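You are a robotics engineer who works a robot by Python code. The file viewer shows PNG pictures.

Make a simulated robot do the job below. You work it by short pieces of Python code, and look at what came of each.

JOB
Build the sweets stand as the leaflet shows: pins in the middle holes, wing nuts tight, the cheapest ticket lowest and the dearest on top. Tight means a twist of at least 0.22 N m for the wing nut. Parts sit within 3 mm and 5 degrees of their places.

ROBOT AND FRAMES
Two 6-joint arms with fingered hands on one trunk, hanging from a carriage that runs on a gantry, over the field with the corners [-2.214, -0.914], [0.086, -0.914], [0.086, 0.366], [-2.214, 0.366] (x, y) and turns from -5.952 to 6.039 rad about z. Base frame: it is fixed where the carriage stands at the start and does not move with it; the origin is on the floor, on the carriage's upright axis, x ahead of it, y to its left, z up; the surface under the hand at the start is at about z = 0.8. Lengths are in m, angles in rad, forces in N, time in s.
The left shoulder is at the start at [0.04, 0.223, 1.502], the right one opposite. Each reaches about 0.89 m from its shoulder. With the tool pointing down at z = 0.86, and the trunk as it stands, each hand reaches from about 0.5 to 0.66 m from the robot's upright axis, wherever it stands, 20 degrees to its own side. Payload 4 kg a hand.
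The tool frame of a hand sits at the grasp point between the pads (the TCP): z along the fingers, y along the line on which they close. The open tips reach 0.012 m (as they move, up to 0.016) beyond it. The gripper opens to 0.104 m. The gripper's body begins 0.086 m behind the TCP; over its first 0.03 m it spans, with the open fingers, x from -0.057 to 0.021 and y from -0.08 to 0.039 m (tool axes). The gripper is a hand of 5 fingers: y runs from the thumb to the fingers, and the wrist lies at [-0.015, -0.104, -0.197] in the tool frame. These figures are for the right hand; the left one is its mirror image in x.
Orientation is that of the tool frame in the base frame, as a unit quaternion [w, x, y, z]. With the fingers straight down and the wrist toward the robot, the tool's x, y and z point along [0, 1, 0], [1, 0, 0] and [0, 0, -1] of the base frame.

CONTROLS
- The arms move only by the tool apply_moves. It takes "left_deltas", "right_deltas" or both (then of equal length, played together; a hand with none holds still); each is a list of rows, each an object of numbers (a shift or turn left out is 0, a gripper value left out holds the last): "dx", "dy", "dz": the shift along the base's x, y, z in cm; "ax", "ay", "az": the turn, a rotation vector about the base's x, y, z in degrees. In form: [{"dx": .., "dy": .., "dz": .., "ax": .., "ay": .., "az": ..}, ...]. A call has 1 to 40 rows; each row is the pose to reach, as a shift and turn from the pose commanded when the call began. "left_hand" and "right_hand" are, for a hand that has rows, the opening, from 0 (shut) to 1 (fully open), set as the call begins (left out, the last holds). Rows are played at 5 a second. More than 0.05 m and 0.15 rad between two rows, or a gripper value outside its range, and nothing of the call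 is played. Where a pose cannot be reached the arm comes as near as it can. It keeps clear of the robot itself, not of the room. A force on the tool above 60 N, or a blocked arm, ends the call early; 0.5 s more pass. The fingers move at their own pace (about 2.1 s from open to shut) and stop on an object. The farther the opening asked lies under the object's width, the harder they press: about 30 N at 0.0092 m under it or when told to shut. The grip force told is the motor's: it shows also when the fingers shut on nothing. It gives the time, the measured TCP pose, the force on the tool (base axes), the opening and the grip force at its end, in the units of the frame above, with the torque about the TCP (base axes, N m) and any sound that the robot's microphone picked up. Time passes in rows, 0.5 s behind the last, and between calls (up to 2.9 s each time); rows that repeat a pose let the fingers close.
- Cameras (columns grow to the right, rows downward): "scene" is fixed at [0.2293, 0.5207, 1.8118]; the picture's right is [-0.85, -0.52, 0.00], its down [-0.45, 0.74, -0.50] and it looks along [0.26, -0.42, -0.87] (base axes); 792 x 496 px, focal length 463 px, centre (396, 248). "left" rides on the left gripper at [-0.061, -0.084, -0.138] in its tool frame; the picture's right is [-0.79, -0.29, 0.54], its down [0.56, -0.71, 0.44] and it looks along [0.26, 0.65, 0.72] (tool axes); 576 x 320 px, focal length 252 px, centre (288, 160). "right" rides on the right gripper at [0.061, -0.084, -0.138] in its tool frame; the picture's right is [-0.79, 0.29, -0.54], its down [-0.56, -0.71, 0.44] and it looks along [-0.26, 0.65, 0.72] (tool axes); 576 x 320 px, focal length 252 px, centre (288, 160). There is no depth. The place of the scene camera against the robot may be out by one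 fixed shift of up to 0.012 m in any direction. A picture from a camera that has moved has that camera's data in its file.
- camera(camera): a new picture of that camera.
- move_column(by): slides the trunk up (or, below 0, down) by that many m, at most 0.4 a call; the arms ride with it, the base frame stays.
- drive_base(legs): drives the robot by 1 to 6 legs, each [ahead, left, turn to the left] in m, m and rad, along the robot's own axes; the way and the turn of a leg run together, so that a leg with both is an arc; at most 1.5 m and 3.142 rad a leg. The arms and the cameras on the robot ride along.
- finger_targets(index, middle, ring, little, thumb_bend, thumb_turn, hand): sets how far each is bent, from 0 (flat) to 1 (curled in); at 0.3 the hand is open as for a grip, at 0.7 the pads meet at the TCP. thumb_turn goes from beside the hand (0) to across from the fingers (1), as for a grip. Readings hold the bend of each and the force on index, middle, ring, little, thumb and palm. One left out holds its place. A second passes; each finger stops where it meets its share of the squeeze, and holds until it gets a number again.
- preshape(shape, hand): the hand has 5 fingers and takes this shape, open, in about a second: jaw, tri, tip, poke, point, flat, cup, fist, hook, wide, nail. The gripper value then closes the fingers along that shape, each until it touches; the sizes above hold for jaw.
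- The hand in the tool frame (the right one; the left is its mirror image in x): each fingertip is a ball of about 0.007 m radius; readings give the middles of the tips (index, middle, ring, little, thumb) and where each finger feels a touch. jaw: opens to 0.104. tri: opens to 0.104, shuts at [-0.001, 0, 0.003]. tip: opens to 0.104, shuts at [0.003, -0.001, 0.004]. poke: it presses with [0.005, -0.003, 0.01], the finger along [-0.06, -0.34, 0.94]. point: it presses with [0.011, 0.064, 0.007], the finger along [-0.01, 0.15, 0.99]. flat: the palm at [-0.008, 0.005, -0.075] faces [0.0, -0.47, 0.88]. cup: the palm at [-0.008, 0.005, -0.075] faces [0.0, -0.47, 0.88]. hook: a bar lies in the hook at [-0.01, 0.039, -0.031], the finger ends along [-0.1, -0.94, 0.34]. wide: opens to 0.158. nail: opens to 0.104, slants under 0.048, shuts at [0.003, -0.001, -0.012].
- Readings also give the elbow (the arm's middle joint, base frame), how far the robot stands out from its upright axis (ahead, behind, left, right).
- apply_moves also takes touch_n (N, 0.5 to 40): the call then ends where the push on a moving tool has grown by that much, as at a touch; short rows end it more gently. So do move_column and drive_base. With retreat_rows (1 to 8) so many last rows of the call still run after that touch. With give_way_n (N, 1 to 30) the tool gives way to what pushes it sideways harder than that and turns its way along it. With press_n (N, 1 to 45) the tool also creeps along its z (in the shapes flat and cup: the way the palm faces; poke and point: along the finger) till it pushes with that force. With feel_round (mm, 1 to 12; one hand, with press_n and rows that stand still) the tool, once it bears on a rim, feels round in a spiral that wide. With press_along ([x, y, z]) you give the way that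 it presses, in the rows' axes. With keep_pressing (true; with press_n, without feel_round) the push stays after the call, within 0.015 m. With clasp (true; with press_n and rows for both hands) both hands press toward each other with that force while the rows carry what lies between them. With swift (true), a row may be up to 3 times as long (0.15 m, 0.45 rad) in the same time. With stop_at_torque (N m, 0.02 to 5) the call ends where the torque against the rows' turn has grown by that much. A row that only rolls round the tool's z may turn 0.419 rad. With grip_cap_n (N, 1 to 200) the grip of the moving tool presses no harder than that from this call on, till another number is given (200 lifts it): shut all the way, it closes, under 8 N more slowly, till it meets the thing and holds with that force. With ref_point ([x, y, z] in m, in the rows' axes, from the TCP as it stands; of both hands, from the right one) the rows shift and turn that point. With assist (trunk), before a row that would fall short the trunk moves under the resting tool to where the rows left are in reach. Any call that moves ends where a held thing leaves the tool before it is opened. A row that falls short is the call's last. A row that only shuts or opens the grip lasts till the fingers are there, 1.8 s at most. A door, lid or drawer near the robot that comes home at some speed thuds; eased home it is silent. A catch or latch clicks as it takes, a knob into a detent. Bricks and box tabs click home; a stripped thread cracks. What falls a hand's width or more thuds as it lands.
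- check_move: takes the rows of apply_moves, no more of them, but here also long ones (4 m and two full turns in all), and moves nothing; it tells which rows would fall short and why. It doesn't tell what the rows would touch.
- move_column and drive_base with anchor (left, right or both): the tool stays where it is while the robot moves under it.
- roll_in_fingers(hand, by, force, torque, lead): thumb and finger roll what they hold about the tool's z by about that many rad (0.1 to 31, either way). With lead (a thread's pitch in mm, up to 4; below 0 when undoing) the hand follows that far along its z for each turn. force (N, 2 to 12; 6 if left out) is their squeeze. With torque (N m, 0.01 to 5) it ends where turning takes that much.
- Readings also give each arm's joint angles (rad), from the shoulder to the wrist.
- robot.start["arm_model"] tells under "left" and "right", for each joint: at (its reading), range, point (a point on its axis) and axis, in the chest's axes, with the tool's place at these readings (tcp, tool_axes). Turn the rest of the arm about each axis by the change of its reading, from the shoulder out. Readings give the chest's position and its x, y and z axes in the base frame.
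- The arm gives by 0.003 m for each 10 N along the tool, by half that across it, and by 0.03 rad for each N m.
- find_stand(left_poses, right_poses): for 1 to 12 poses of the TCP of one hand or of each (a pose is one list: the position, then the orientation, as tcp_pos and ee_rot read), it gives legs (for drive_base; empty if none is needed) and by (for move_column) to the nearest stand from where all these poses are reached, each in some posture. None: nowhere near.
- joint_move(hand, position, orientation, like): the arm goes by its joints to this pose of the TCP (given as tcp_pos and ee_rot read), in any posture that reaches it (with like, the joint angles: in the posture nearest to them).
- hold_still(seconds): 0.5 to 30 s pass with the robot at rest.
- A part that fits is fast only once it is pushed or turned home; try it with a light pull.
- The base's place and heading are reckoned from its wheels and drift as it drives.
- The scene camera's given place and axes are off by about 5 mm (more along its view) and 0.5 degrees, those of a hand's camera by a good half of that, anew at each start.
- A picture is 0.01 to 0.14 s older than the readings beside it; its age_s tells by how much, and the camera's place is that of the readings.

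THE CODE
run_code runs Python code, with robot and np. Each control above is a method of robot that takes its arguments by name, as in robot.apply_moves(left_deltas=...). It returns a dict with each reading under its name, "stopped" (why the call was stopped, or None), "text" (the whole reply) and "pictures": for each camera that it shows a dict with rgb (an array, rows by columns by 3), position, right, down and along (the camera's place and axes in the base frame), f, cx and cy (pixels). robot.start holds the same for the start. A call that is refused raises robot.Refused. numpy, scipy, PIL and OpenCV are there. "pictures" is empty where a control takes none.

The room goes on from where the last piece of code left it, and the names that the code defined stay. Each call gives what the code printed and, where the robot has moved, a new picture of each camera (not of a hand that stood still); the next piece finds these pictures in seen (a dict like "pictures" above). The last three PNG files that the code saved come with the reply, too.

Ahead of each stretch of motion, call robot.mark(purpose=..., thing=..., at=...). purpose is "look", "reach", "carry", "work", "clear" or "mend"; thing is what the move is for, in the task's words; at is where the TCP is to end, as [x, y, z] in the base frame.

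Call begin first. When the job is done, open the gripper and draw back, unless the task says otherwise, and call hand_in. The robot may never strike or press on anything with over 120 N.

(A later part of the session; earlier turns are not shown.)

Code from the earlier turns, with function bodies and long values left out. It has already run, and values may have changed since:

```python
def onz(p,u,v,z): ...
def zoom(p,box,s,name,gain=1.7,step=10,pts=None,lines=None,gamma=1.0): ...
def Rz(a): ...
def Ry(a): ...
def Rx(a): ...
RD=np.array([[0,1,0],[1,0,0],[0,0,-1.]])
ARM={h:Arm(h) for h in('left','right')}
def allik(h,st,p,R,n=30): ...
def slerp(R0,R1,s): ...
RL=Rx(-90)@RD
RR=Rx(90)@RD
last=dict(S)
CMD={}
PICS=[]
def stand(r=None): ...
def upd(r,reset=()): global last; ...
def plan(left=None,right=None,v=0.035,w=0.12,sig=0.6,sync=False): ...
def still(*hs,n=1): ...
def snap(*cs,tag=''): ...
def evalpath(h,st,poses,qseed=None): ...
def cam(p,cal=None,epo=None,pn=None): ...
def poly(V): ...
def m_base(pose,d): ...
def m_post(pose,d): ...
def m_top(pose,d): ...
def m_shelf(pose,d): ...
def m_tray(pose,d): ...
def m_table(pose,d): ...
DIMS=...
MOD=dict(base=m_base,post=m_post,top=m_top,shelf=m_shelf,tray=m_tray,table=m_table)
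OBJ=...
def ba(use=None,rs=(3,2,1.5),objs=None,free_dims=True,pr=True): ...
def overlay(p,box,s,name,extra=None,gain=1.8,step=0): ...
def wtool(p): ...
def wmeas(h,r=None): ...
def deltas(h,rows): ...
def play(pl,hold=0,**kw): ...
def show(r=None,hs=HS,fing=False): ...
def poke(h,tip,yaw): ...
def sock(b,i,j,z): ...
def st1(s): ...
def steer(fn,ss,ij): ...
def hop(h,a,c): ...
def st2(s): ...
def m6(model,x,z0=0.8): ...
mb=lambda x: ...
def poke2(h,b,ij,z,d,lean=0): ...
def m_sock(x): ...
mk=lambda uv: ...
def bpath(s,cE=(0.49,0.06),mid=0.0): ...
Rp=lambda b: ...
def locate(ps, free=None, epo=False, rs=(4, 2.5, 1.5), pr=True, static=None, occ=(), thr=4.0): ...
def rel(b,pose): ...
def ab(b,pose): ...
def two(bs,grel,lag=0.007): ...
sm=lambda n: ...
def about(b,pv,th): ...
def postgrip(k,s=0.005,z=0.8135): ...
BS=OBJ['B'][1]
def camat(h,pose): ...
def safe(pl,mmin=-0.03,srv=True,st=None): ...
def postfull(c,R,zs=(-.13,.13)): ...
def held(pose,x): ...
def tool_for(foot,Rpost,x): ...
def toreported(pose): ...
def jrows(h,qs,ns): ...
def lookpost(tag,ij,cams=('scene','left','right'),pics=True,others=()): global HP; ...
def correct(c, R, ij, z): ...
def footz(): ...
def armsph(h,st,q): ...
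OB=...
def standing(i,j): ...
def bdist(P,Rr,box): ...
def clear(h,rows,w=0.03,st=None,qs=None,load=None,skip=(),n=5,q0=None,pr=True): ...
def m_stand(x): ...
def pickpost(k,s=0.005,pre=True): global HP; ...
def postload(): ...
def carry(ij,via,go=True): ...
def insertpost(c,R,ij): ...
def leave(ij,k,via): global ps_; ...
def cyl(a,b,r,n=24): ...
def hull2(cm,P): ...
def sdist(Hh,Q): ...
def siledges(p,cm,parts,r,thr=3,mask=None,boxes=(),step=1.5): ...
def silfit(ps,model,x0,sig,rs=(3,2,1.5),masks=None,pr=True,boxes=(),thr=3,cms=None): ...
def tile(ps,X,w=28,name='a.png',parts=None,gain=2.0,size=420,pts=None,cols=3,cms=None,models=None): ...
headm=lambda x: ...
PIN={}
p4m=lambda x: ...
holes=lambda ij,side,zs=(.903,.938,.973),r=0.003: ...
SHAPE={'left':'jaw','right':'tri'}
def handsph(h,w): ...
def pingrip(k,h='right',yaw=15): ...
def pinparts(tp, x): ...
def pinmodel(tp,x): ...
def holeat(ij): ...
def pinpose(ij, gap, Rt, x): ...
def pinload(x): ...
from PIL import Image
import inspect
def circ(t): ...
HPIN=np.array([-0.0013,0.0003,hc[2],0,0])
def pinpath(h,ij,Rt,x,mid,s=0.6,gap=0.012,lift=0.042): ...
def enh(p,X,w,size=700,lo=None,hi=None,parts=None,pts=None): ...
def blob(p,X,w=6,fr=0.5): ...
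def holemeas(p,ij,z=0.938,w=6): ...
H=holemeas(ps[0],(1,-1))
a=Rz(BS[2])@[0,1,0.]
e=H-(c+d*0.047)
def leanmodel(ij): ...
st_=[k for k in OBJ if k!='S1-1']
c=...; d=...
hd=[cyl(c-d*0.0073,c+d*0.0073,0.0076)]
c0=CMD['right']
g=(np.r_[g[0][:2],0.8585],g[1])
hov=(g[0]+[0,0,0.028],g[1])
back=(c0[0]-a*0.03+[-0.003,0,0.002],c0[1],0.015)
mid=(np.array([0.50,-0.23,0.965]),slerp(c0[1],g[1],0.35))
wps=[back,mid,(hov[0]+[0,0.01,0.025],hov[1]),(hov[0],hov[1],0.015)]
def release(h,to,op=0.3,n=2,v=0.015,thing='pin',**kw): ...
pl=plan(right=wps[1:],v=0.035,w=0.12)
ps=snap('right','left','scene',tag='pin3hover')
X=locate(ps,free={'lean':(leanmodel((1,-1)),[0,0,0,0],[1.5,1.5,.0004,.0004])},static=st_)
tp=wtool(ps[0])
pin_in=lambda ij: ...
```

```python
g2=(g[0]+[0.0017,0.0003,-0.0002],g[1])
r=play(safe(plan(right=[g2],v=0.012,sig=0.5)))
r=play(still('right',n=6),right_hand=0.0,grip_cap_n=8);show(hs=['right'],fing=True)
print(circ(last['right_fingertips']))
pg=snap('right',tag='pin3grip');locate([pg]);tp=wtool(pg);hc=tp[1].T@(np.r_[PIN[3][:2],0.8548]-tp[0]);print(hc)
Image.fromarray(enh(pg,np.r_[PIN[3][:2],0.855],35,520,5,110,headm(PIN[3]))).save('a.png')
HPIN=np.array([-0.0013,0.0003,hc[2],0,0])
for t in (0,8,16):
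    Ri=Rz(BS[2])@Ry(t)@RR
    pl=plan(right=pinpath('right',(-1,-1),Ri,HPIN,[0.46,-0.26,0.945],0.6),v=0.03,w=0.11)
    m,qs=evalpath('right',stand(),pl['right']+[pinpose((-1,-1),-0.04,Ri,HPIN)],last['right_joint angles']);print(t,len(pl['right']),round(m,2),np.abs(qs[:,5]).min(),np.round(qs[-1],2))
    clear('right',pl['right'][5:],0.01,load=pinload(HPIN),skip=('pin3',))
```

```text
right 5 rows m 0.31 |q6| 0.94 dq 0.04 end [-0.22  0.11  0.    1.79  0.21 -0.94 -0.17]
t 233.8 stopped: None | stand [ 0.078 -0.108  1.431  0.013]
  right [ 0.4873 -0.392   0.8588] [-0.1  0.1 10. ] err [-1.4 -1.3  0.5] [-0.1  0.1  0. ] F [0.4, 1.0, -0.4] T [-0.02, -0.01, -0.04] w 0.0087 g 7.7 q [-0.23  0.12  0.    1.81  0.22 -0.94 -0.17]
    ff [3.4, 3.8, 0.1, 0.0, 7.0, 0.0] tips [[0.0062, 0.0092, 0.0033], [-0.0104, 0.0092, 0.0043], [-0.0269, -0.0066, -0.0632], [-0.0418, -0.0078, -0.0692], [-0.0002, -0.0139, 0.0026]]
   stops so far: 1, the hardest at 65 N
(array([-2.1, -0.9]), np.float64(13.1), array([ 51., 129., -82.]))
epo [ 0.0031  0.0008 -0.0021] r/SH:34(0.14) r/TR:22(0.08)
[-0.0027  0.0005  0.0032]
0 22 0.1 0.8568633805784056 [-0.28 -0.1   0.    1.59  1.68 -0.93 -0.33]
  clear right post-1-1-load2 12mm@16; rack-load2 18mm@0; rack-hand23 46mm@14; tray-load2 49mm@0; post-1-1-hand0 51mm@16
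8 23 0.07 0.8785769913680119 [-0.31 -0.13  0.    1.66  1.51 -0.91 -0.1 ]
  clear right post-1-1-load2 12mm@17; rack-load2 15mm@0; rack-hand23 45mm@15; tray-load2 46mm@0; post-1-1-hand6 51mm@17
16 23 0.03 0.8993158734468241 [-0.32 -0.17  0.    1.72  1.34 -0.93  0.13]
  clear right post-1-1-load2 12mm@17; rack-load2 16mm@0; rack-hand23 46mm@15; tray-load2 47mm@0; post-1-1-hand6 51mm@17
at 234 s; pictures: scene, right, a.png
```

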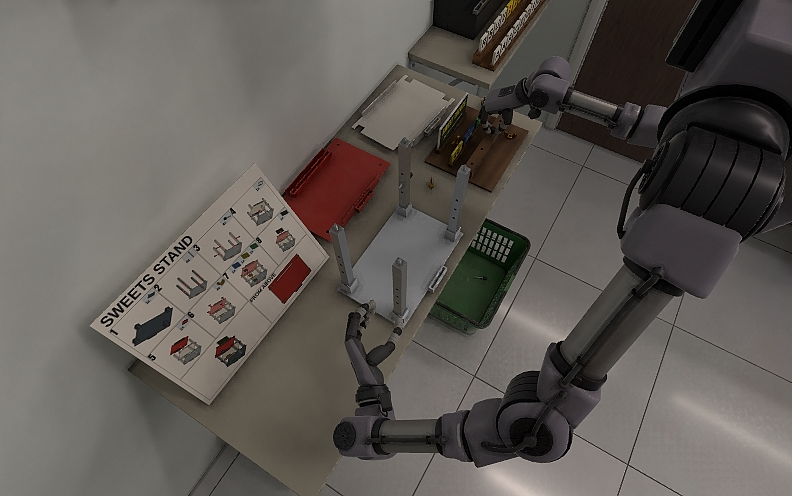

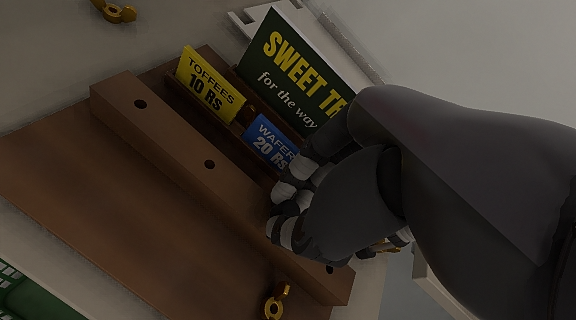

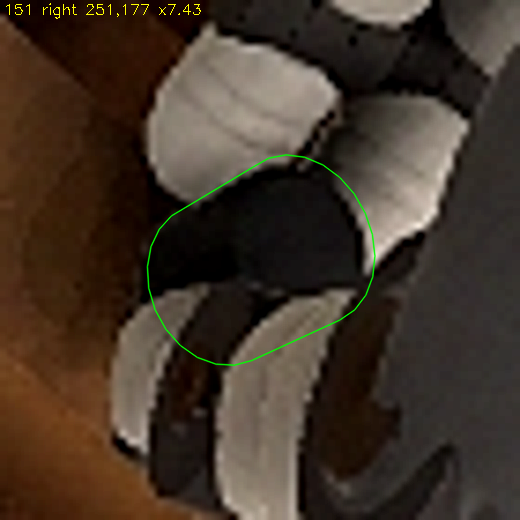

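```python
HPIN=np.array([-0.0015,0.0,0.0038,0,0]);ij=(-1,-1)
Ri=Rz(BS[2])@Ry(2)@RR
pl=plan(right=pinpath('right',ij,Ri,HPIN,[0.46,-0.26,0.945],0.6),v=0.03,w=0.11);safe(pl)
robot.mark(purpose='carry',thing='pin',at=list(pinpose(ij,-0.04,Ri,HPIN)[0]))
r=play(pl);show(hs=['right'],fing=True);print(circ(last['right_fingertips']))
OB.pop('pin3')
def precheck(h,ij,x,tag):
    global ps,tp,H,e
    ps=snap(h,'left' if h=='right' else 'right','scene',tag=tag)
    locate(ps[:2]);tp=wtool(ps[0]);print('tool-cmd',tp[0]-CMD[h][0])
    H=holemeas(ps[0],ij);c,d=pinparts(tp,x);a=Rz(BS[2])@[0,-ij[1],0.];e=H-(c+d*0.047);print('gap',e@a,'lat',e-a*(e@a),'dir',d)
    X=holeat(ij)-a*0.02;pp=pinmodel(tp,x)+holes(ij,ij[1]);pp2=pinmodel(tp,x)+holes(ij,-1 if h=='left' else 1);pp3=pinmodel(tp,x)+holes(ij,1)
    Image.fromarray(np.vstack([np.hstack([enh(ps[0],X,25,500,20,110,P),enh(ps[1],X,16,500,20,130,P2),enh(ps[2],X,14,500,20,160,P3)]) for P,P2,P3 in ((None,None,None),(pp,pp2,pp3))])).save('a.png')
precheck('right',ij,HPIN,'pin3pre')
```

```text
right 22 rows m 0.24 |q6| 0.86 dq 0.12 end [-0.29  0.04  0.    1.62  1.77 -0.92 -0.27]
t 238.7 stopped: None | stand [ 0.078 -0.108  1.431  0.013]
  right [ 0.435  -0.135   0.9413] [89.9  2.1 -0.7] err [-0.1 -0.8  1.8] [-0.1  0.1  0.1] F [0.1, 0.4, -0.1] T [-0.02, 0.01, 0.0] w 0.0086 g 7.7 q [-0.3   0.04  0.    1.63  1.78 -0.92 -0.26]
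    ff [3.8, 4.4, 0.1, 0.1, 6.9, 0.0] tips [[0.0062, 0.0092, 0.0033], [-0.0104, 0.0092, 0.0043], [-0.0275, -0.006, -0.0659], [-0.0427, -0.0085, -0.0701], [-0.0002, -0.0139, 0.0026]]
   stops so far: 1, the hardest at 65 N
(array([-2.1, -0.9]), np.float64(13.1), array([ 51., 129., -82.]))
epo [ 0.0031  0.0008 -0.0021] r/T:21(0.16) r/SH:41(0.27) r/TR:8(0.12) r/B:15(0.35) r/S11:49(0.19) r/S1-1:46(0.11) r/S-1-1:49(0.17) r/S-11:60(0.10) l/TR:10(0.06) l/S11:31(0.10) l/S1-1:20(0.05) l/S-1-1:66(0.10) l/S-11:37(0.18)
tool-cmd [0.0008 0.0009 0.0011]
hole 0.938 [-0.   0.   0.4] dia 6.1
gap 0.011059554482549345 lat [-0.0007  0.     -0.0006] dir [ 0.0115  0.9999 -0.0014]
at 239 s; pictures: scene, right, a.png
```

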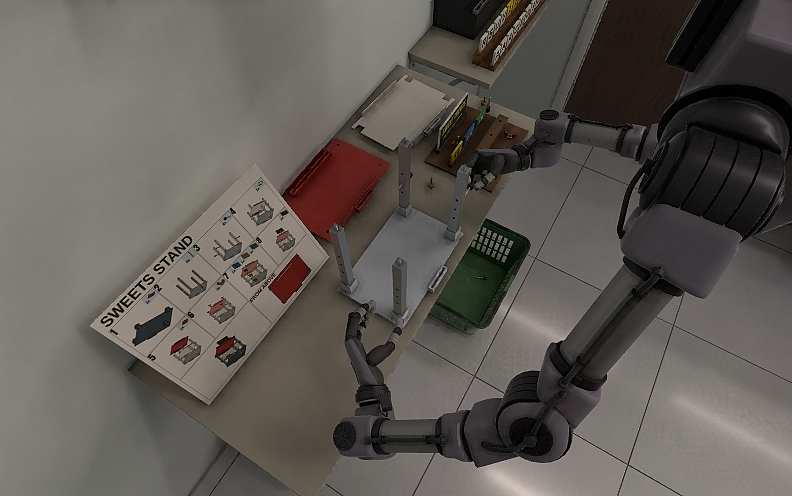

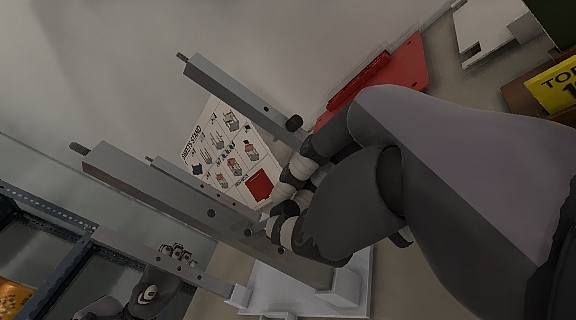

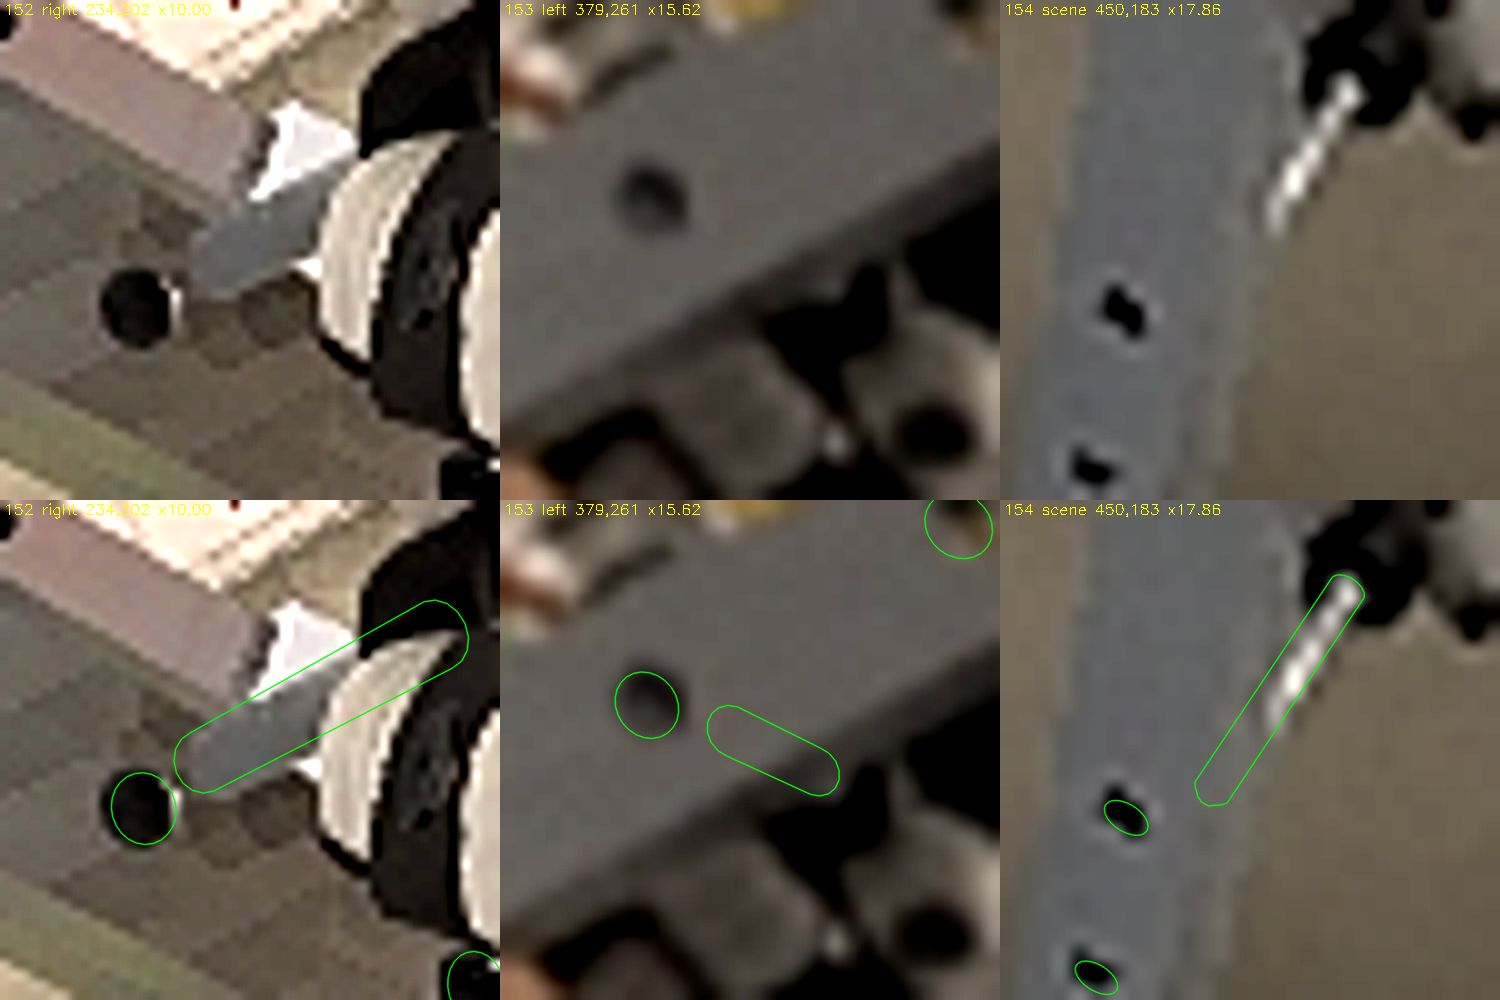

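```python
def pushpin(h,ij,cor,adv,x,tag):
    global ps,tp
    a=Rz(BS[2])@[0,-ij[1],0.];c0=CMD[h];start=c0[0]+cor
    pl=plan(**{h:[(start+a*0.005,c0[1]),(start+a*adv,c0[1])]},v=0.004,sig=0.5);safe(pl)
    robot.mark(purpose='work',thing='pin',at=list(start+a*adv))
    r=play(pl,touch_n=3);show(hs=[h],fing=True);print('adv',(CMD[h][0]-start)@a)
    ps=snap(h,'left' if h=='right' else 'right','scene',tag=tag)
    X=locate(ps,free={'lean':(leanmodel(ij),[0,0,0,0],[1.5,1.5,.0004,.0004])},static=[k for k in OBJ if k!='S%d%d'%ij])
    tp=wtool(ps[0]);c,d=pinparts(tp,x);l=X['lean'];face=holeat(ij)+[l[2]+0.13*np.radians(l[1]),l[3]-0.13*np.radians(l[0]),0]
    print('gap head-post %.1f mm'%(1000*((face-(c+d*0.0073))@a)))
    hd=[cyl(c-d*0.0073,c+d*0.0073,0.0076)]+pinmodel(tp,x);X=holeat(ij)
    Image.fromarray(np.hstack([enh(ps[0],X,35,500,5,90,hd),enh(ps[1],X,25,500,10,130,hd),enh(ps[2],X,18,500,10,160,hd)])).save('a.png')
pushpin('right',ij,np.array([0,0,-0.0003]),0.053,HPIN,'pin3in')
```

```text
right 16 rows m 0.09 |q6| 0.92 dq 0.01 end [-0.29 -0.11  0.    1.6   1.63 -0.92 -0.28]
t 242.5 stopped: stopped in row 16 (right hand): the force on the tool changed by as much as was asked; the commanded pose now lies on the row's line, as far along as the tool got | stand [ 0.078 -0.108  1.431  0.013]
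  right [ 0.4348 -0.0842  0.9401] [89.9  2.1 -0.7] err [0. 0. 0.] [0. 0. 0.] F [0.0, -0.9, 1.4] T [0.03, 0.01, 0.01] w 0.0086 g 7.7 q [-0.3  -0.1   0.    1.62  1.64 -0.93 -0.27]
    ff [4.5, 4.3, 0.1, 0.0, 7.0, 0.1] tips [[0.0062, 0.0092, 0.0033], [-0.0104, 0.0092, 0.0043], [-0.0275, -0.006, -0.0659], [-0.0427, -0.0085, -0.0701], [-0.0002, -0.0139, 0.0026]]
   stops so far: 1, the hardest at 65 N | stopped in row 16 (right hand): the force on the tool changed by as much as was asked; the commanded pose now lies on the row's line, as far along as the tool got
adv 0.05002105725772776
lean [-1.2498 -0.5731  0.0003 -0.    ] +- [0.1168 0.0684 0.0002 0.0004]
epo [ 0.0031  0.0008 -0.0021] r/lean:52(0.14) r/T:39(0.13) r/SH:29(0.20) r/S1-1:49(0.14) r/S-11:63(0.08) l/lean:64(0.16) l/TR:10(0.06) l/S11:33(0.11) l/S1-1:20(0.14) l/S-11:37(0.21) s/lean:38(0.14)
gap head-post 2.4 mm
at 242 s; pictures: scene, right, a.png
```

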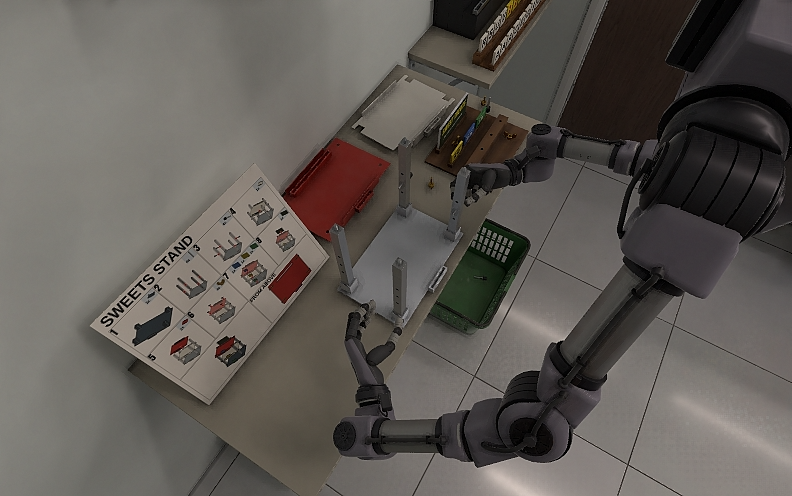

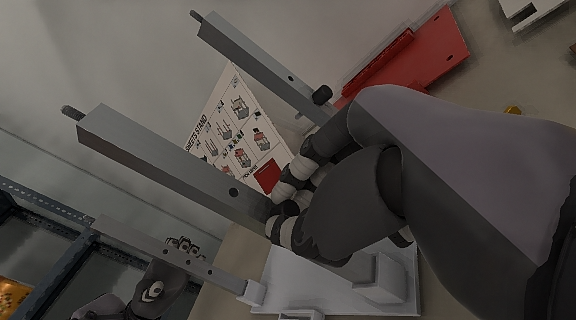

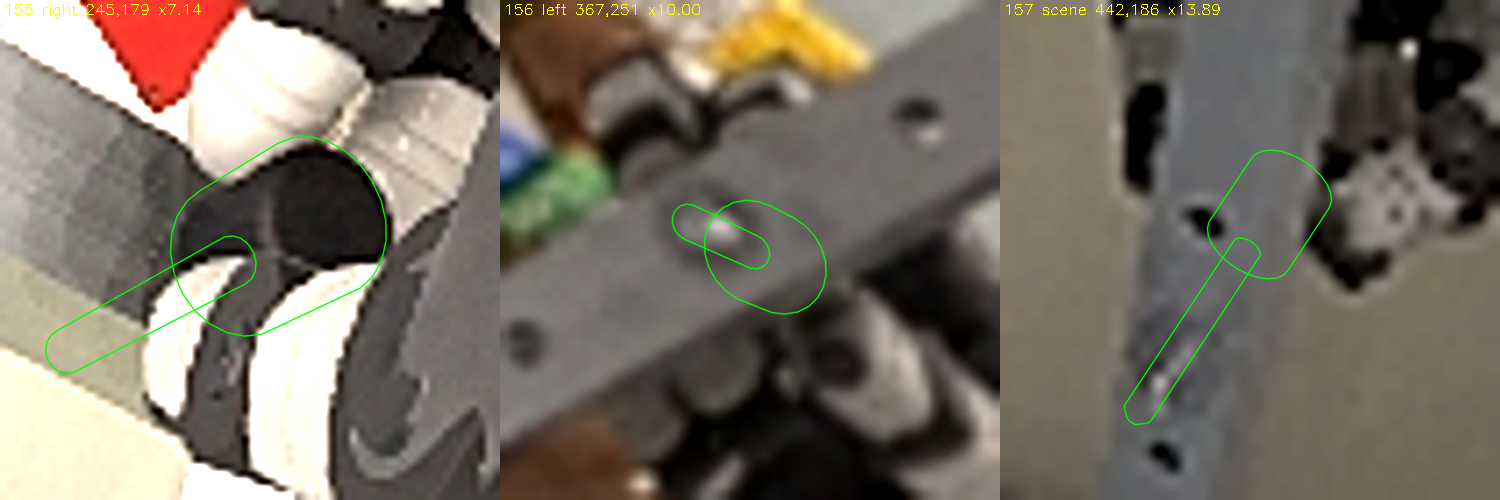

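```python
c0=CMD['right'];a=Rz(BS[2])@[0,1,0.]
pl={'right':[(c0[0]+a*s+[0.0004,0,0],c0[1]) for s in (0.001,0.002,0.003,0.004,0.0045,0.0045,0.0045)]}
r=play(pl,touch_n=5);show(hs=['right'],fing=True)
def pinseat(h,ij,x,tag):
    global ps,tp
    a=Rz(BS[2])@[0,-ij[1],0.]
    ps=snap(h,'left' if h=='right' else 'right','scene',tag=tag)
    X=locate(ps,free={'lean':(leanmodel(ij),[0,0,0,0],[1.5,1.5,.0004,.0004])},static=[k for k in OBJ if k!='S%d%d'%ij])
    tp=wtool(ps[0]);c,d=pinparts(tp,x);l=X['lean'];face=holeat(ij)+[l[2]+0.13*np.radians(l[1]),l[3]-0.13*np.radians(l[0]),0]
    print('tool',tp[0],'gap head-post %.1f mm'%(1000*((face-(c+d*0.0073))@a)))
    hd=[cyl(c-d*0.0073,c+d*0.0073,0.0076)]+pinmodel(tp,x);X=holeat(ij)
    Image.fromarray(np.hstack([enh(ps[0],X,35,500,5,90,hd),enh(ps[1],X,25,500,10,130,hd),enh(ps[2],X,18,500,10,160,hd)])).save('a.png')
print(tp[0]);pinseat('right',ij,HPIN,'pin3in2')
```

```text
t 244.1 stopped: None | stand [ 0.078 -0.108  1.431  0.013]
  right [ 0.4361 -0.0804  0.9402] [89.9  2.1 -0.7] err [ 0.8 -0.7  0.1] [0. 0. 0.] F [-0.7, -2.2, 2.2] T [-0.01, 0.02, -0.01] w 0.0077 g 7.4 q [-0.3  -0.11  0.    1.62  1.62 -0.93 -0.27]
    ff [4.3, 5.1, 0.0, 0.1, 8.1, 0.0] tips [[0.0062, 0.0092, 0.0033], [-0.0104, 0.0092, 0.0043], [-0.0277, -0.0056, -0.0665], [-0.0431, -0.0063, -0.0713], [-0.0002, -0.0139, 0.0026]]
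   stops so far: 1, the hardest at 65 N
[ 0.4347 -0.0821  0.9401]
lean [-1.6296  0.0275  0.0002  0.0001] +- [0.1151 0.0673 0.0002 0.0004]
epo [ 0.0031  0.0008 -0.0021] r/lean:51(0.14) r/T:38(0.15) r/SH:31(0.18) r/S1-1:49(0.13) r/S-11:64(0.10) l/lean:65(0.12) l/TR:9(0.14) l/S11:34(0.13) l/S1-1:20(0.19) l/S-11:38(0.20) s/lean:40(0.07)
tool [ 0.4363 -0.0789  0.9406] gap head-post 0.1 mm
at 244 s; pictures: scene, right, a.png
```

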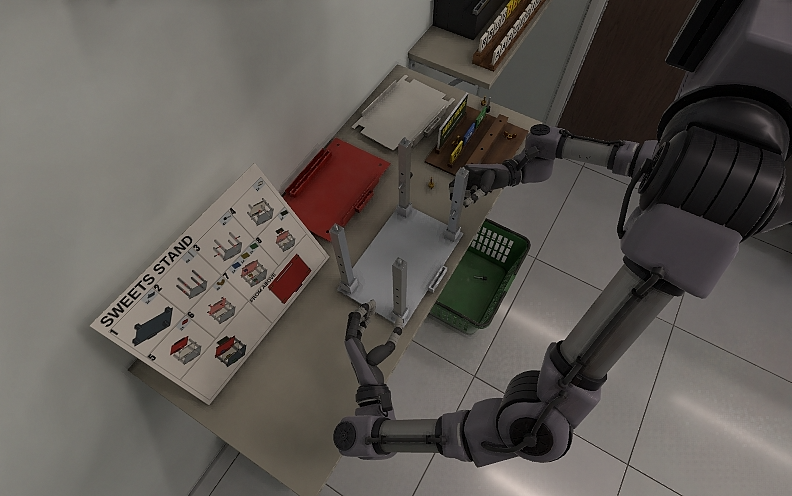

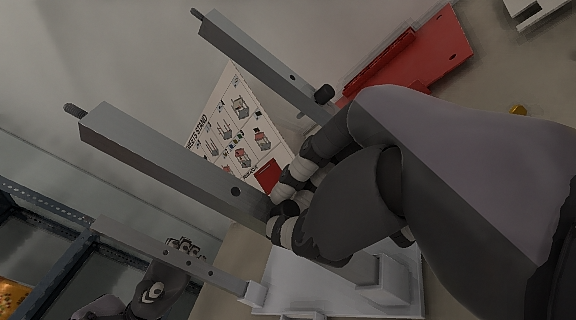

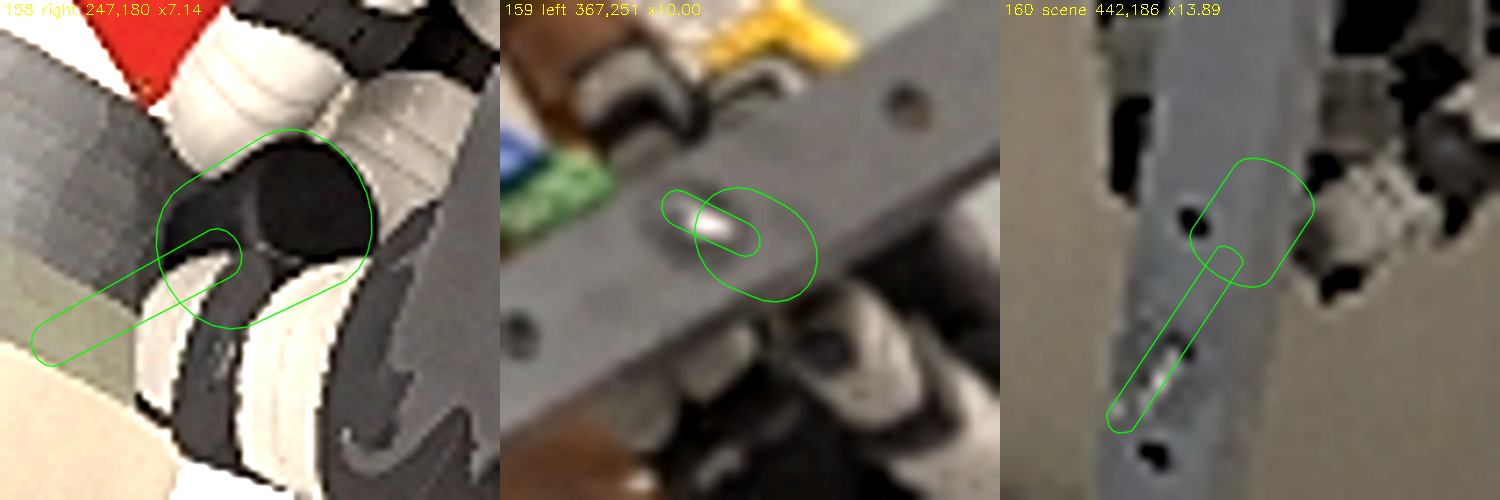

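```python
c0=CMD['right']
release('right',(c0[0]-a*0.04+[0,0,0.001],c0[1]),0.3,n=3)
OB['pinNR']=(holeat((-1,-1))+a*0.0127,[0.008,0.028,0.008],Rz(BS[2]))
robot.mark(purpose='reach',thing='pin',at=[0.549,-0.504,0.847])
r=upd(robot.preshape(shape='tip',hand='right'));SHAPE['right']='tip';show(hs=['right'],fing=True)
ps=snap('right','left','scene',tag='pin3done')
X=locate(ps,free={'lean':(leanmodel(ij),[0,0,0,0],[1.5,1.5,.0004,.0004])},static=[k for k in OBJ if k!='S%d%d'%ij])
Image.fromarray(np.hstack([enh(ps[0],holeat(ij),30,500,5,110,pin_in(ij)),enh(ps[0],holeat((1,-1)),25,500,5,130,pin_in((1,-1))),enh(ps[2],holeat(ij),20,500,5,150,pin_in(ij))])).save('a.png')
print(ARM['left'].rng,ARM['right'].rng)
```

```text
right 8 rows m 0.08 |q6| 0.92 dq 0.04 end [-0.3  -0.01  0.    1.63  1.72 -0.92 -0.26]
t 248.1 stopped: None | stand [ 0.078 -0.108  1.431  0.013]
  right [ 0.4362 -0.1198  0.9419] [89.9  2.1 -0.7] err [ 1.5 -0.1  0.8] [0. 0. 0.] F [0.1, -0.6, 0.1] T [0.0, 0.02, 0.02] w 0.1 g 0.1 q [-0.3  -0.    0.    1.64  1.73 -0.92 -0.26]
    ff [0.1, 0.0, 0.0, 0.0, 0.1, 0.0] tips [[0.0111, 0.0564, 0.0026], [-0.0103, -0.0041, -0.0433], [-0.0255, -0.0076, -0.0557], [-0.0414, -0.0105, -0.0623], [0.0001, -0.0583, 0.0018]]
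   stops so far: 1, the hardest at 65 N
lean [-0.0693  0.0681  0.0002 -0.0001] +- [0.1262 0.0683 0.0002 0.0004]
epo [ 0.0031  0.0008 -0.0021] r/lean:52(0.13) r/T:31(0.15) r/SH:32(0.23) r/TR:11(0.52) r/B:11(0.19) r/S11:24(0.26) r/S1-1:47(0.07) r/S-11:58(0.09) l/lean:66(0.15) l/TR:10(0.19) l/S11:31(0.10) l/S1-1:20(0.15) l/S-11:37(0.19) s/lean:32(0.18)
[[-1.1519  2.9671]
 [-0.4014  2.5656]
 [ 0.      0.    ]
 [ 0.0349  2.5133]
 [-2.8623  2.8623]
 [-2.0071  2.0071]
 [-3.002   3.002 ]] [[-1.1519  2.9671]
 [-0.4014  2.5656]
 [ 0.      0.    ]
 [ 0.0349  2.5133]
 [-2.8623  2.8623]
 [-2.0071  2.0071]
 [-3.002   3.002 ]]
at 248 s; pictures: scene, right, a.png
```

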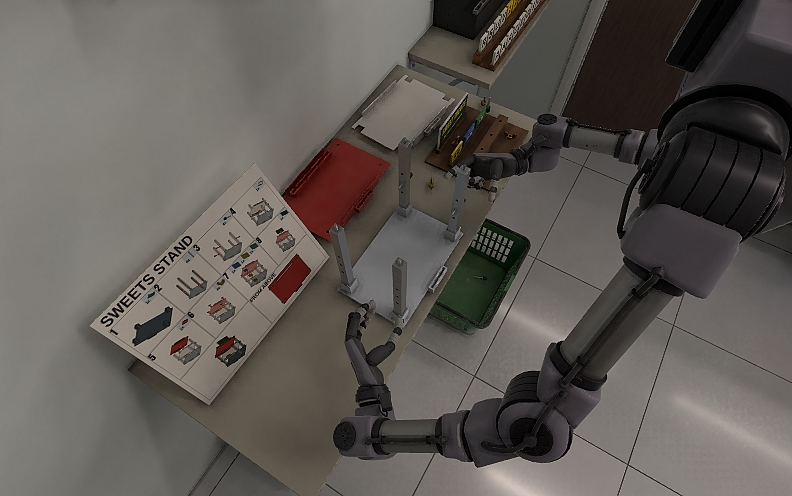

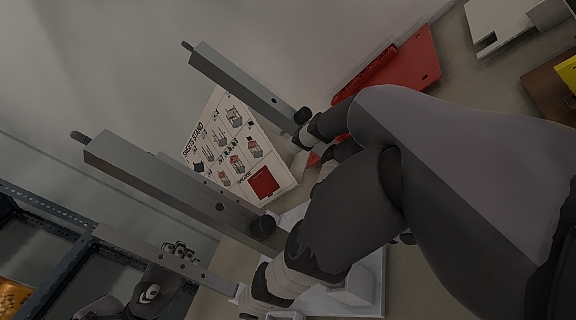

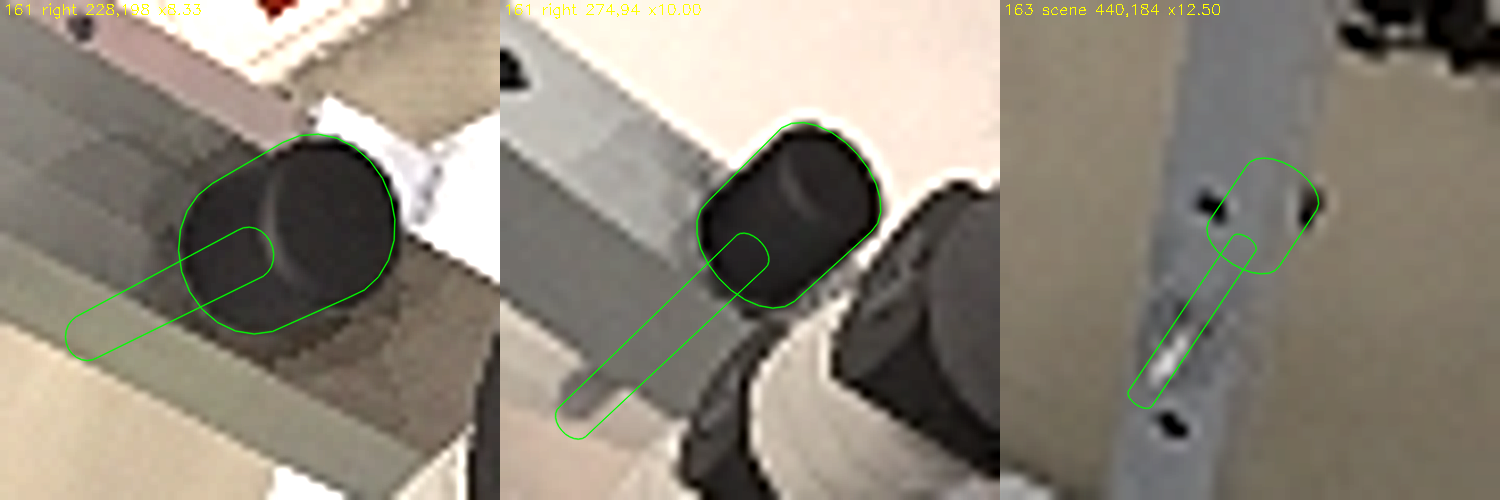

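```python
st=stand()
def best(h,st,p,R):
    o=[(round(ARM[h].margin(q),2),np.round(q,2)) for q in allik(h,st,p,R,n=20)]
    return sorted(o,key=lambda x:-x[0])
HP=np.array([0.0015,0.0,0.0038,0,0])
for ij_ in ((1,1),(-1,1)):
  for t in (0,10,20):
    Rl=Rz(BS[2])@Ry(t)@RL
    for gap in (0.03,-0.043):
        print(ij_,t,gap,best('left',st,*pinpose(ij_,gap,Rl,HP))[:2])
print('handover')
for x in (0.45,0.5,0.55):
  for z in (1.17,):
    for t in (0,-20,20):
        c=np.array([x,-0.09,z])
        print(x,z,t,best('right',st,c+[0,-0.039,0],Ry(t)@RR)[:1],best('left',st,c+[0,0.004,0],Ry(t)@RL)[:1])
print(best('right',st,np.array([0.549,-0.504,0.847]),RD))
```

```text
(1, 1) 0 0.03 []
(1, 1) 0 -0.043 []
(1, 1) 10 0.03 []
(1, 1) 10 -0.043 []
(1, 1) 20 0.03 []
(1, 1) 20 -0.043 [(np.float64(0.36), array([ 0.41,  0.49,  0.  ,  0.66,  1.93, -1.33, -0.09])), (np.float64(-0.23), array([ 0.73,  0.47,  0.  ,  0.07,  1.84, -1.46, -0.37]))]
(-1, 1) 0 0.03 [(np.float64(0.24), array([ 0.2 ,  0.65,  0.  ,  0.54,  2.34, -1.63, -0.61])), (np.float64(-0.19), array([ 0.46,  0.63,  0.  ,  0.11,  2.17, -1.79, -0.76]))]
(-1, 1) 0 -0.043 [(np.float64(0.45), array([-0.06,  0.61,  0.  ,  1.02,  2.41, -1.33, -0.52])), (np.float64(0.37), array([-0.02,  0.44,  0.  ,  0.67, -0.82,  1.49,  2.34]))]
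(-1, 1) 10 0.03 [(np.float64(0.49), array([ 0.06,  0.69,  0.  ,  0.79,  2.34, -1.46, -0.37])), (np.float64(0.06), array([ 0.14,  0.55,  0.  ,  0.36, -0.91,  1.63,  2.43]))]
(-1, 1) 10 -0.043 [(np.float64(0.52), array([-0.12,  0.64,  0.  ,  1.16,  2.34, -1.22, -0.3 ])), (np.float64(0.46), array([-0.08,  0.47,  0.  ,  0.8 , -0.87,  1.38,  2.54]))]
(-1, 1) 20 0.03 [(np.float64(0.58), array([-0.01,  0.73,  0.  ,  0.95,  2.28, -1.35, -0.15])), (np.float64(0.24), array([ 0.05,  0.58,  0.  ,  0.54, -0.94,  1.51,  2.66]))]
(-1, 1) 20 -0.043 [(np.float64(0.62), array([-0.17,  0.67,  0.  ,  1.27,  2.24, -1.14, -0.06])), (np.float64(0.25), array([-0.12,  0.51,  0.  ,  0.89, -0.94,  1.3 ,  2.76]))]
handover
0.45 1.17 0 [(np.float64(0.06), array([-0.35, -0.14,  0.  ,  2.39,  1.16, -1.09,  0.52]))] [(np.float64(0.02), array([-0.34, -0.18,  0.  ,  2.37,  1.15, -1.13,  0.5 ]))]
0.45 1.17 -20 [(np.float64(0.19), array([-0.34, -0.01,  0.  ,  2.28,  1.55, -0.92,  0.02]))] [(np.float64(0.15), array([-0.32, -0.05,  0.  ,  2.26,  1.52, -0.97,  0.02]))]
0.45 1.17 20 [(np.float64(0.31), array([-0.28,  0.11,  0.  ,  2.09, -1.89,  0.98, -2.42]))] [(np.float64(0.28), array([-0.27,  0.08,  0.  ,  2.08, -1.9 ,  1.02, -2.43]))]
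0.5 1.17 0 [(np.float64(0.08), array([-0.2 , -0.12,  0.  ,  2.26,  1.14, -1.07,  0.56]))] [(np.float64(0.04), array([-0.18, -0.16,  0.  ,  2.25,  1.13, -1.11,  0.54]))]
0.5 1.17 -20 [(np.float64(0.19), array([-0.19, -0.01,  0.  ,  2.15,  1.52, -0.92,  0.06]))] [(np.float64(0.15), array([-0.17, -0.05,  0.  ,  2.14,  1.5 , -0.96,  0.06]))]
0.5 1.17 20 [(np.float64(0.3), array([-0.13,  0.1 ,  0.  ,  1.96, -1.9 ,  1.01, -2.4 ]))] [(np.float64(0.26), array([-0.12,  0.06,  0.  ,  1.95, -1.92,  1.04, -2.42]))]
0.55 1.17 0 [(np.float64(0.1), array([-0.05, -0.1 ,  0.  ,  2.12,  1.14, -1.05,  0.58]))] [(np.float64(0.07), array([-0.04, -0.13,  0.  ,  2.11,  1.13, -1.09,  0.56]))]
0.55 1.17 -20 [(np.float64(0.19), array([-0.04, -0.01,  0.  ,  2.01,  1.52, -0.92,  0.06]))] [(np.float64(0.16), array([-0.03, -0.04,  0.  ,  2.  ,  1.5 , -0.96,  0.06]))]
0.55 1.17 20 [(np.float64(0.29), array([ 0.01,  0.09,  0.  ,  1.81, -1.9 ,  1.02, -2.42]))] [(np.float64(0.25), array([ 0.03,  0.05,  0.  ,  1.8 , -1.92,  1.05, -2.43]))]
[(np.float64(0.54), array([-0.04,  0.34,  0.  ,  1.5 ,  0.35, -0.82, -0.02])), (np.float64(0.11), array([-0.02,  0.58,  0.  ,  1.27, -2.39,  0.66,  2.9 ]))]
at 248 s; pictures: none, as the robot has not moved
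```

```python
def wallbox(a,b,c,th=0.004):
    # a,b: ends of the lower edge, c: a point of the upper edge over a
    a,b,c=map(np.array,(a,b,c));u=(b-a)/np.linalg.norm(b-a);v=(c-a)-u*((c-a)@u);hv=np.linalg.norm(v);v/=hv
    return ((a+b)/2+v*hv/2,[np.linalg.norm(b-a)/2+0.03,hv/2,th],np.c_[u,v,np.cross(u,v)])
OB['bk_near']=wallbox([0.303,-0.495,0],[0.303,-0.15,0],[0.275,-0.495,0.245],0.006)
OB['bk_right']=wallbox([0.303,-0.495,0],[0.56,-0.495,0],[0.303,-0.525,0.245],0.006)
OB['bk_left']=wallbox([0.303,-0.15,0],[0.56,-0.15,0],[0.303,-0.115,0.245],0.006)
cs=cam(ps[2]);hd=onz(cs,484.5,278,0.014);tpn=onz(cs,474,277,0.009);print(hd,tpn,np.degrees(np.arctan2(*(tpn-hd)[1::-1])))
zoom(cs,(460,262,500,292),20,'z.png',step=5)
SH0=dict(SHAPE);SHAPE['left']='tip'
for h in ('left','right'):
  for psi in (-65,115):
    R=Rz(psi)@RD;P=np.r_[hd[:2],0.018];res=[]
    for yaw in np.arange(-90,91,15):
      for y0 in np.arange(-0.9,0.1,0.1):
        s=[0.08,y0,0.835,np.radians(yaw)]
        shp=np.array(s[:3])+Rz(yaw)@[0.04,0.223*(1 if h=='left' else -1),0]
        if np.linalg.norm(shp-(P+R@[0,-0.104,-0.197]))>0.665:continue
        for q in allik(h,s,P,R,n=6):
            m=ARM[h].margin(q)
            if m>0:res.append((round(min(m,0.3),2),round(clear(h,[(P,R)],0.03,st=s,qs=[q],pr=False),3),yaw,round(y0,2),np.round(q,2)))
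    res.sort(key=lambda x:-(x[0]+10*min(x[1],0.02)))
    print(h,psi,len(res));[print('   ',x) for x in res[:6]]
SHAPE.update(SH0)
```

```text
[ 0.3725 -0.4073  0.014 ] [ 0.4136 -0.391   0.009 ] 21.60834269834045
left -65 21
    (0.3, np.float64(-0.016), np.int64(-15), np.float64(-0.6), array([-0.11,  0.18,  0.  ,  0.86,  1.26, -0.66, -1.83]))
    (np.float64(0.29), np.float64(-0.016), np.int64(-30), np.float64(-0.5), array([-0.27,  0.09,  0.  ,  1.03,  1.18, -0.45, -1.58]))
    (np.float64(0.26), np.float64(-0.016), np.int64(0), np.float64(-0.6), array([ 0.14,  0.06,  0.  ,  0.59,  1.07, -0.75, -1.96]))
    (np.float64(0.2), np.float64(-0.016), np.int64(-15), np.float64(-0.5), array([-0.09, -0.  ,  0.  ,  0.89,  0.98, -0.58, -1.66]))
    (np.float64(0.15), np.float64(-0.016), np.int64(-90), np.float64(-0.1), array([-0.02,  0.14,  0.  ,  0.45, -2.37, -0.21,  2.81]))
    (np.float64(0.12), np.float64(-0.016), np.int64(-90), np.float64(-0.2), array([-0.28,  0.15,  0.  ,  0.67, -2.39, -0.24,  2.88]))
left 115 14
    (0.3, np.float64(-0.04), np.int64(-90), np.float64(-0.5), array([-0.42,  0.26,  0.  ,  0.65, -2.5 ,  0.96, -0.1 ]))
    (np.float64(0.21), np.float64(-0.04), np.int64(-30), np.float64(-0.7), array([-0.05,  0.07,  0.  ,  0.51, -0.34, -1.03,  2.77]))
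    (np.float64(0.2), np.float64(-0.04), np.int64(-75), np.float64(-0.6), array([-0.43,  0.28,  0.  ,  0.65, -2.66,  0.93, -0.23]))
    (np.float64(0.17), np.float64(-0.04), np.int64(-90), np.float64(-0.6), array([-0.5 ,  0.24,  0.  ,  0.47, -2.37,  0.74, -0.3 ]))
    (np.float64(0.14), np.float64(-0.04), np.int64(-45), np.float64(-0.7), array([-0.25,  0.13,  0.  ,  0.67, -0.1 , -1.03,  2.86]))
    (np.float64(0.11), np.float64(-0.04), np.int64(-15), np.float64(-0.7), array([ 0.19,  0.16,  0.  ,  0.41,  2.73,  1.04, -0.65]))
right -65 32
    (np.float64(0.28), np.float64(-0.017), np.int64(45), np.float64(-0.2), array([-0.36,  0.14,  0.  ,  1.  ,  2.58,  0.98, -0.79]))
    (np.float64(0.21), np.float64(-0.017), np.int64(45), np.float64(-0.3), array([-0.21,  0.01,  0.  ,  0.94,  2.46,  1.09, -0.79]))
    (np.float64(0.21), np.float64(-0.017), np.int64(60), np.float64(-0.3), array([-0.32,  0.08,  0.  ,  0.97,  2.65,  1.11, -0.63]))
    (np.float64(0.2), np.float64(-0.017), np.int64(45), np.float64(-0.1), array([-0.45,  0.27,  0.  ,  0.92,  2.66,  0.81, -0.75]))
    (np.float64(0.2), np.float64(-0.017), np.int64(45), np.float64(-0.0), array([-0.44,  0.36,  0.  ,  0.66,  2.66,  0.56, -0.66]))
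    (np.float64(0.19), np.float64(-0.017), np.int64(60), np.float64(-0.4), array([-0.11, -0.01,  0.  ,  0.82,  2.57,  1.19, -0.61]))
right 115 16
    (0.3, np.float64(-0.027), np.int64(45), np.float64(-0.2), array([-0.23,  0.37,  0.  ,  0.64,  1.6 , -0.92, -2.48]))
    (0.3, np.float64(-0.027), np.int64(75), np.float64(-0.6), array([-0.1 ,  0.1 ,  0.  ,  0.89,  1.16, -0.53, -1.62]))
    (0.3, np.float64(-0.027), np.int64(75), np.float64(-0.5), array([-0.32,  0.18,  0.  ,  1.03,  1.36, -0.52, -1.77]))
    (0.3, np.float64(-0.027), np.int64(90), np.float64(-0.7), array([-0.03,  0.18,  0.  ,  0.78,  1.31, -0.41, -1.53]))
    (np.float64(0.28), np.float64(-0.027), np.int64(60), np.float64(-0.5), array([-0.14,  0.08,  0.  ,  0.93,  1.09, -0.67, -1.79]))
    (np.float64(0.23), np.float64(-0.03), np.int64(90), np.float64(-0.6), array([-0.22,  0.14,  0.  ,  0.53, -0.85,  0.48,  0.55]))
at 248 s; pictures: z.png
```

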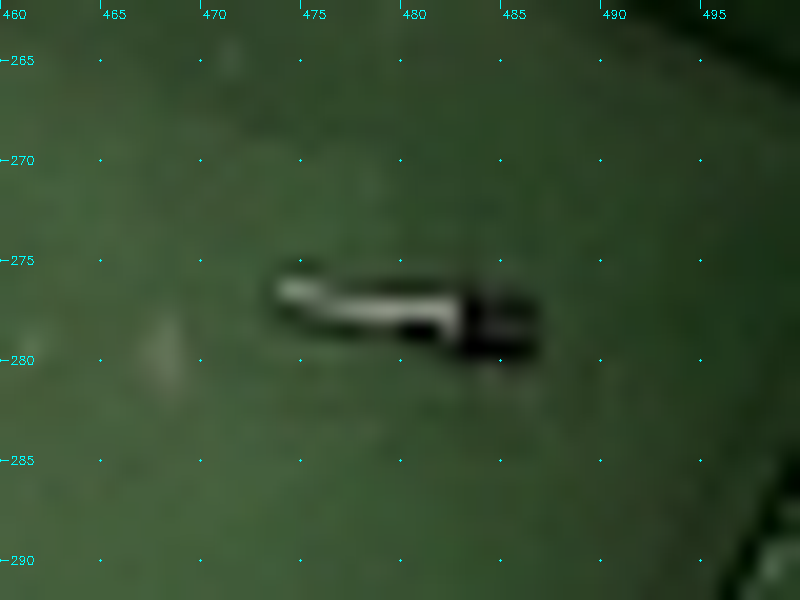

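```python
c0=CMD['right'];Rg=Rz(5)@RD
g=(np.r_[PIN[4][:2],0.847]-Rg@[0.003,-0.001,0],Rg);hov=(g[0]+[0,0,0.032],Rg)
wps=[(np.array([0.45,-0.24,0.965]),slerp(c0[1],Rg,0.35)),(np.array([0.51,-0.45,0.945]),slerp(c0[1],Rg,0.95)),(hov[0]+[-0.004,0.002,0.025],Rg),(hov[0],Rg,0.015)]
pl=plan(right=wps,v=0.04,w=0.12);safe(pl);clear('right',pl['right'][:5],0.1);clear('right',pl['right'][5:]+[g],0.025,skip=('pin4',))
robot.mark(purpose='reach',thing='pin',at=list(g[0]))
r=play(pl,right_hand=0.2);show(hs=['right'],fing=True)
ps=snap('right','left','scene',tag='pin4hover');locate(ps[:1]);tp=wtool(ps[0]);print(tp[0]-CMD['right'][0])
p4=lambda x:[cyl([x[0],x[1],0.8008],[x[0],x[1],0.8155],0.0076),cyl([x[0],x[1],0.8155],[x[0],x[1],0.854],0.0025)]
Image.fromarray(np.hstack([enh(ps[0],np.r_[PIN[4][:2],0.835],40,700,5,130,p4(PIN[4])),enh(ps[2],np.r_[PIN[4][:2],0.835],20,700,5,150,p4(PIN[4]))])).save('a.png')
```

```text
right 19 rows m 0.20 |q6| 0.87 dq 0.13 end [-0.05  0.4   0.    1.6   0.45 -0.91 -0.08]
  clear right pinNR-hand0 50mm@0; rack-hand23 54mm@0; post-1-1-hand0 58mm@0; pinFR-hand0 74mm@0; tray-hand36 78mm@0
  clear right rack-hand24 26mm@14; tickets-hand0 28mm@14; tray-hand0 29mm@14; table-hand0 35mm@14; sign-hand3 41mm@14
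t 252.2 stopped: None | stand [ 0.078 -0.108  1.431  0.013]
  right [ 0.5534 -0.5074  0.8782] [ 0.2 -0.   5.1] err [ 3.  -0.6 -0.8] [0.2 0.  0.1] F [0.8, -0.7, -0.1] T [0.03, 0.02, 0.03] w 0.0209 g 0.0 q [-0.05  0.41  0.    1.6   0.46 -0.9  -0.09]
    ff [0.0, 0.0, 0.0, 0.0, 0.0, 0.0] tips [[0.0078, 0.0174, 0.0042], [-0.01, -0.0038, -0.0483], [-0.0257, -0.0072, -0.0556], [-0.0416, -0.0101, -0.0611], [-0.0001, -0.0189, 0.0029]]
   stops so far: 1, the hardest at 65 N
epo [ 0.0031  0.0008 -0.0021] r/SH:53(0.09) r/TR:13(0.12)
[ 0.0032  0.0012 -0.0016]
at 252 s; pictures: scene, right, a.png
```

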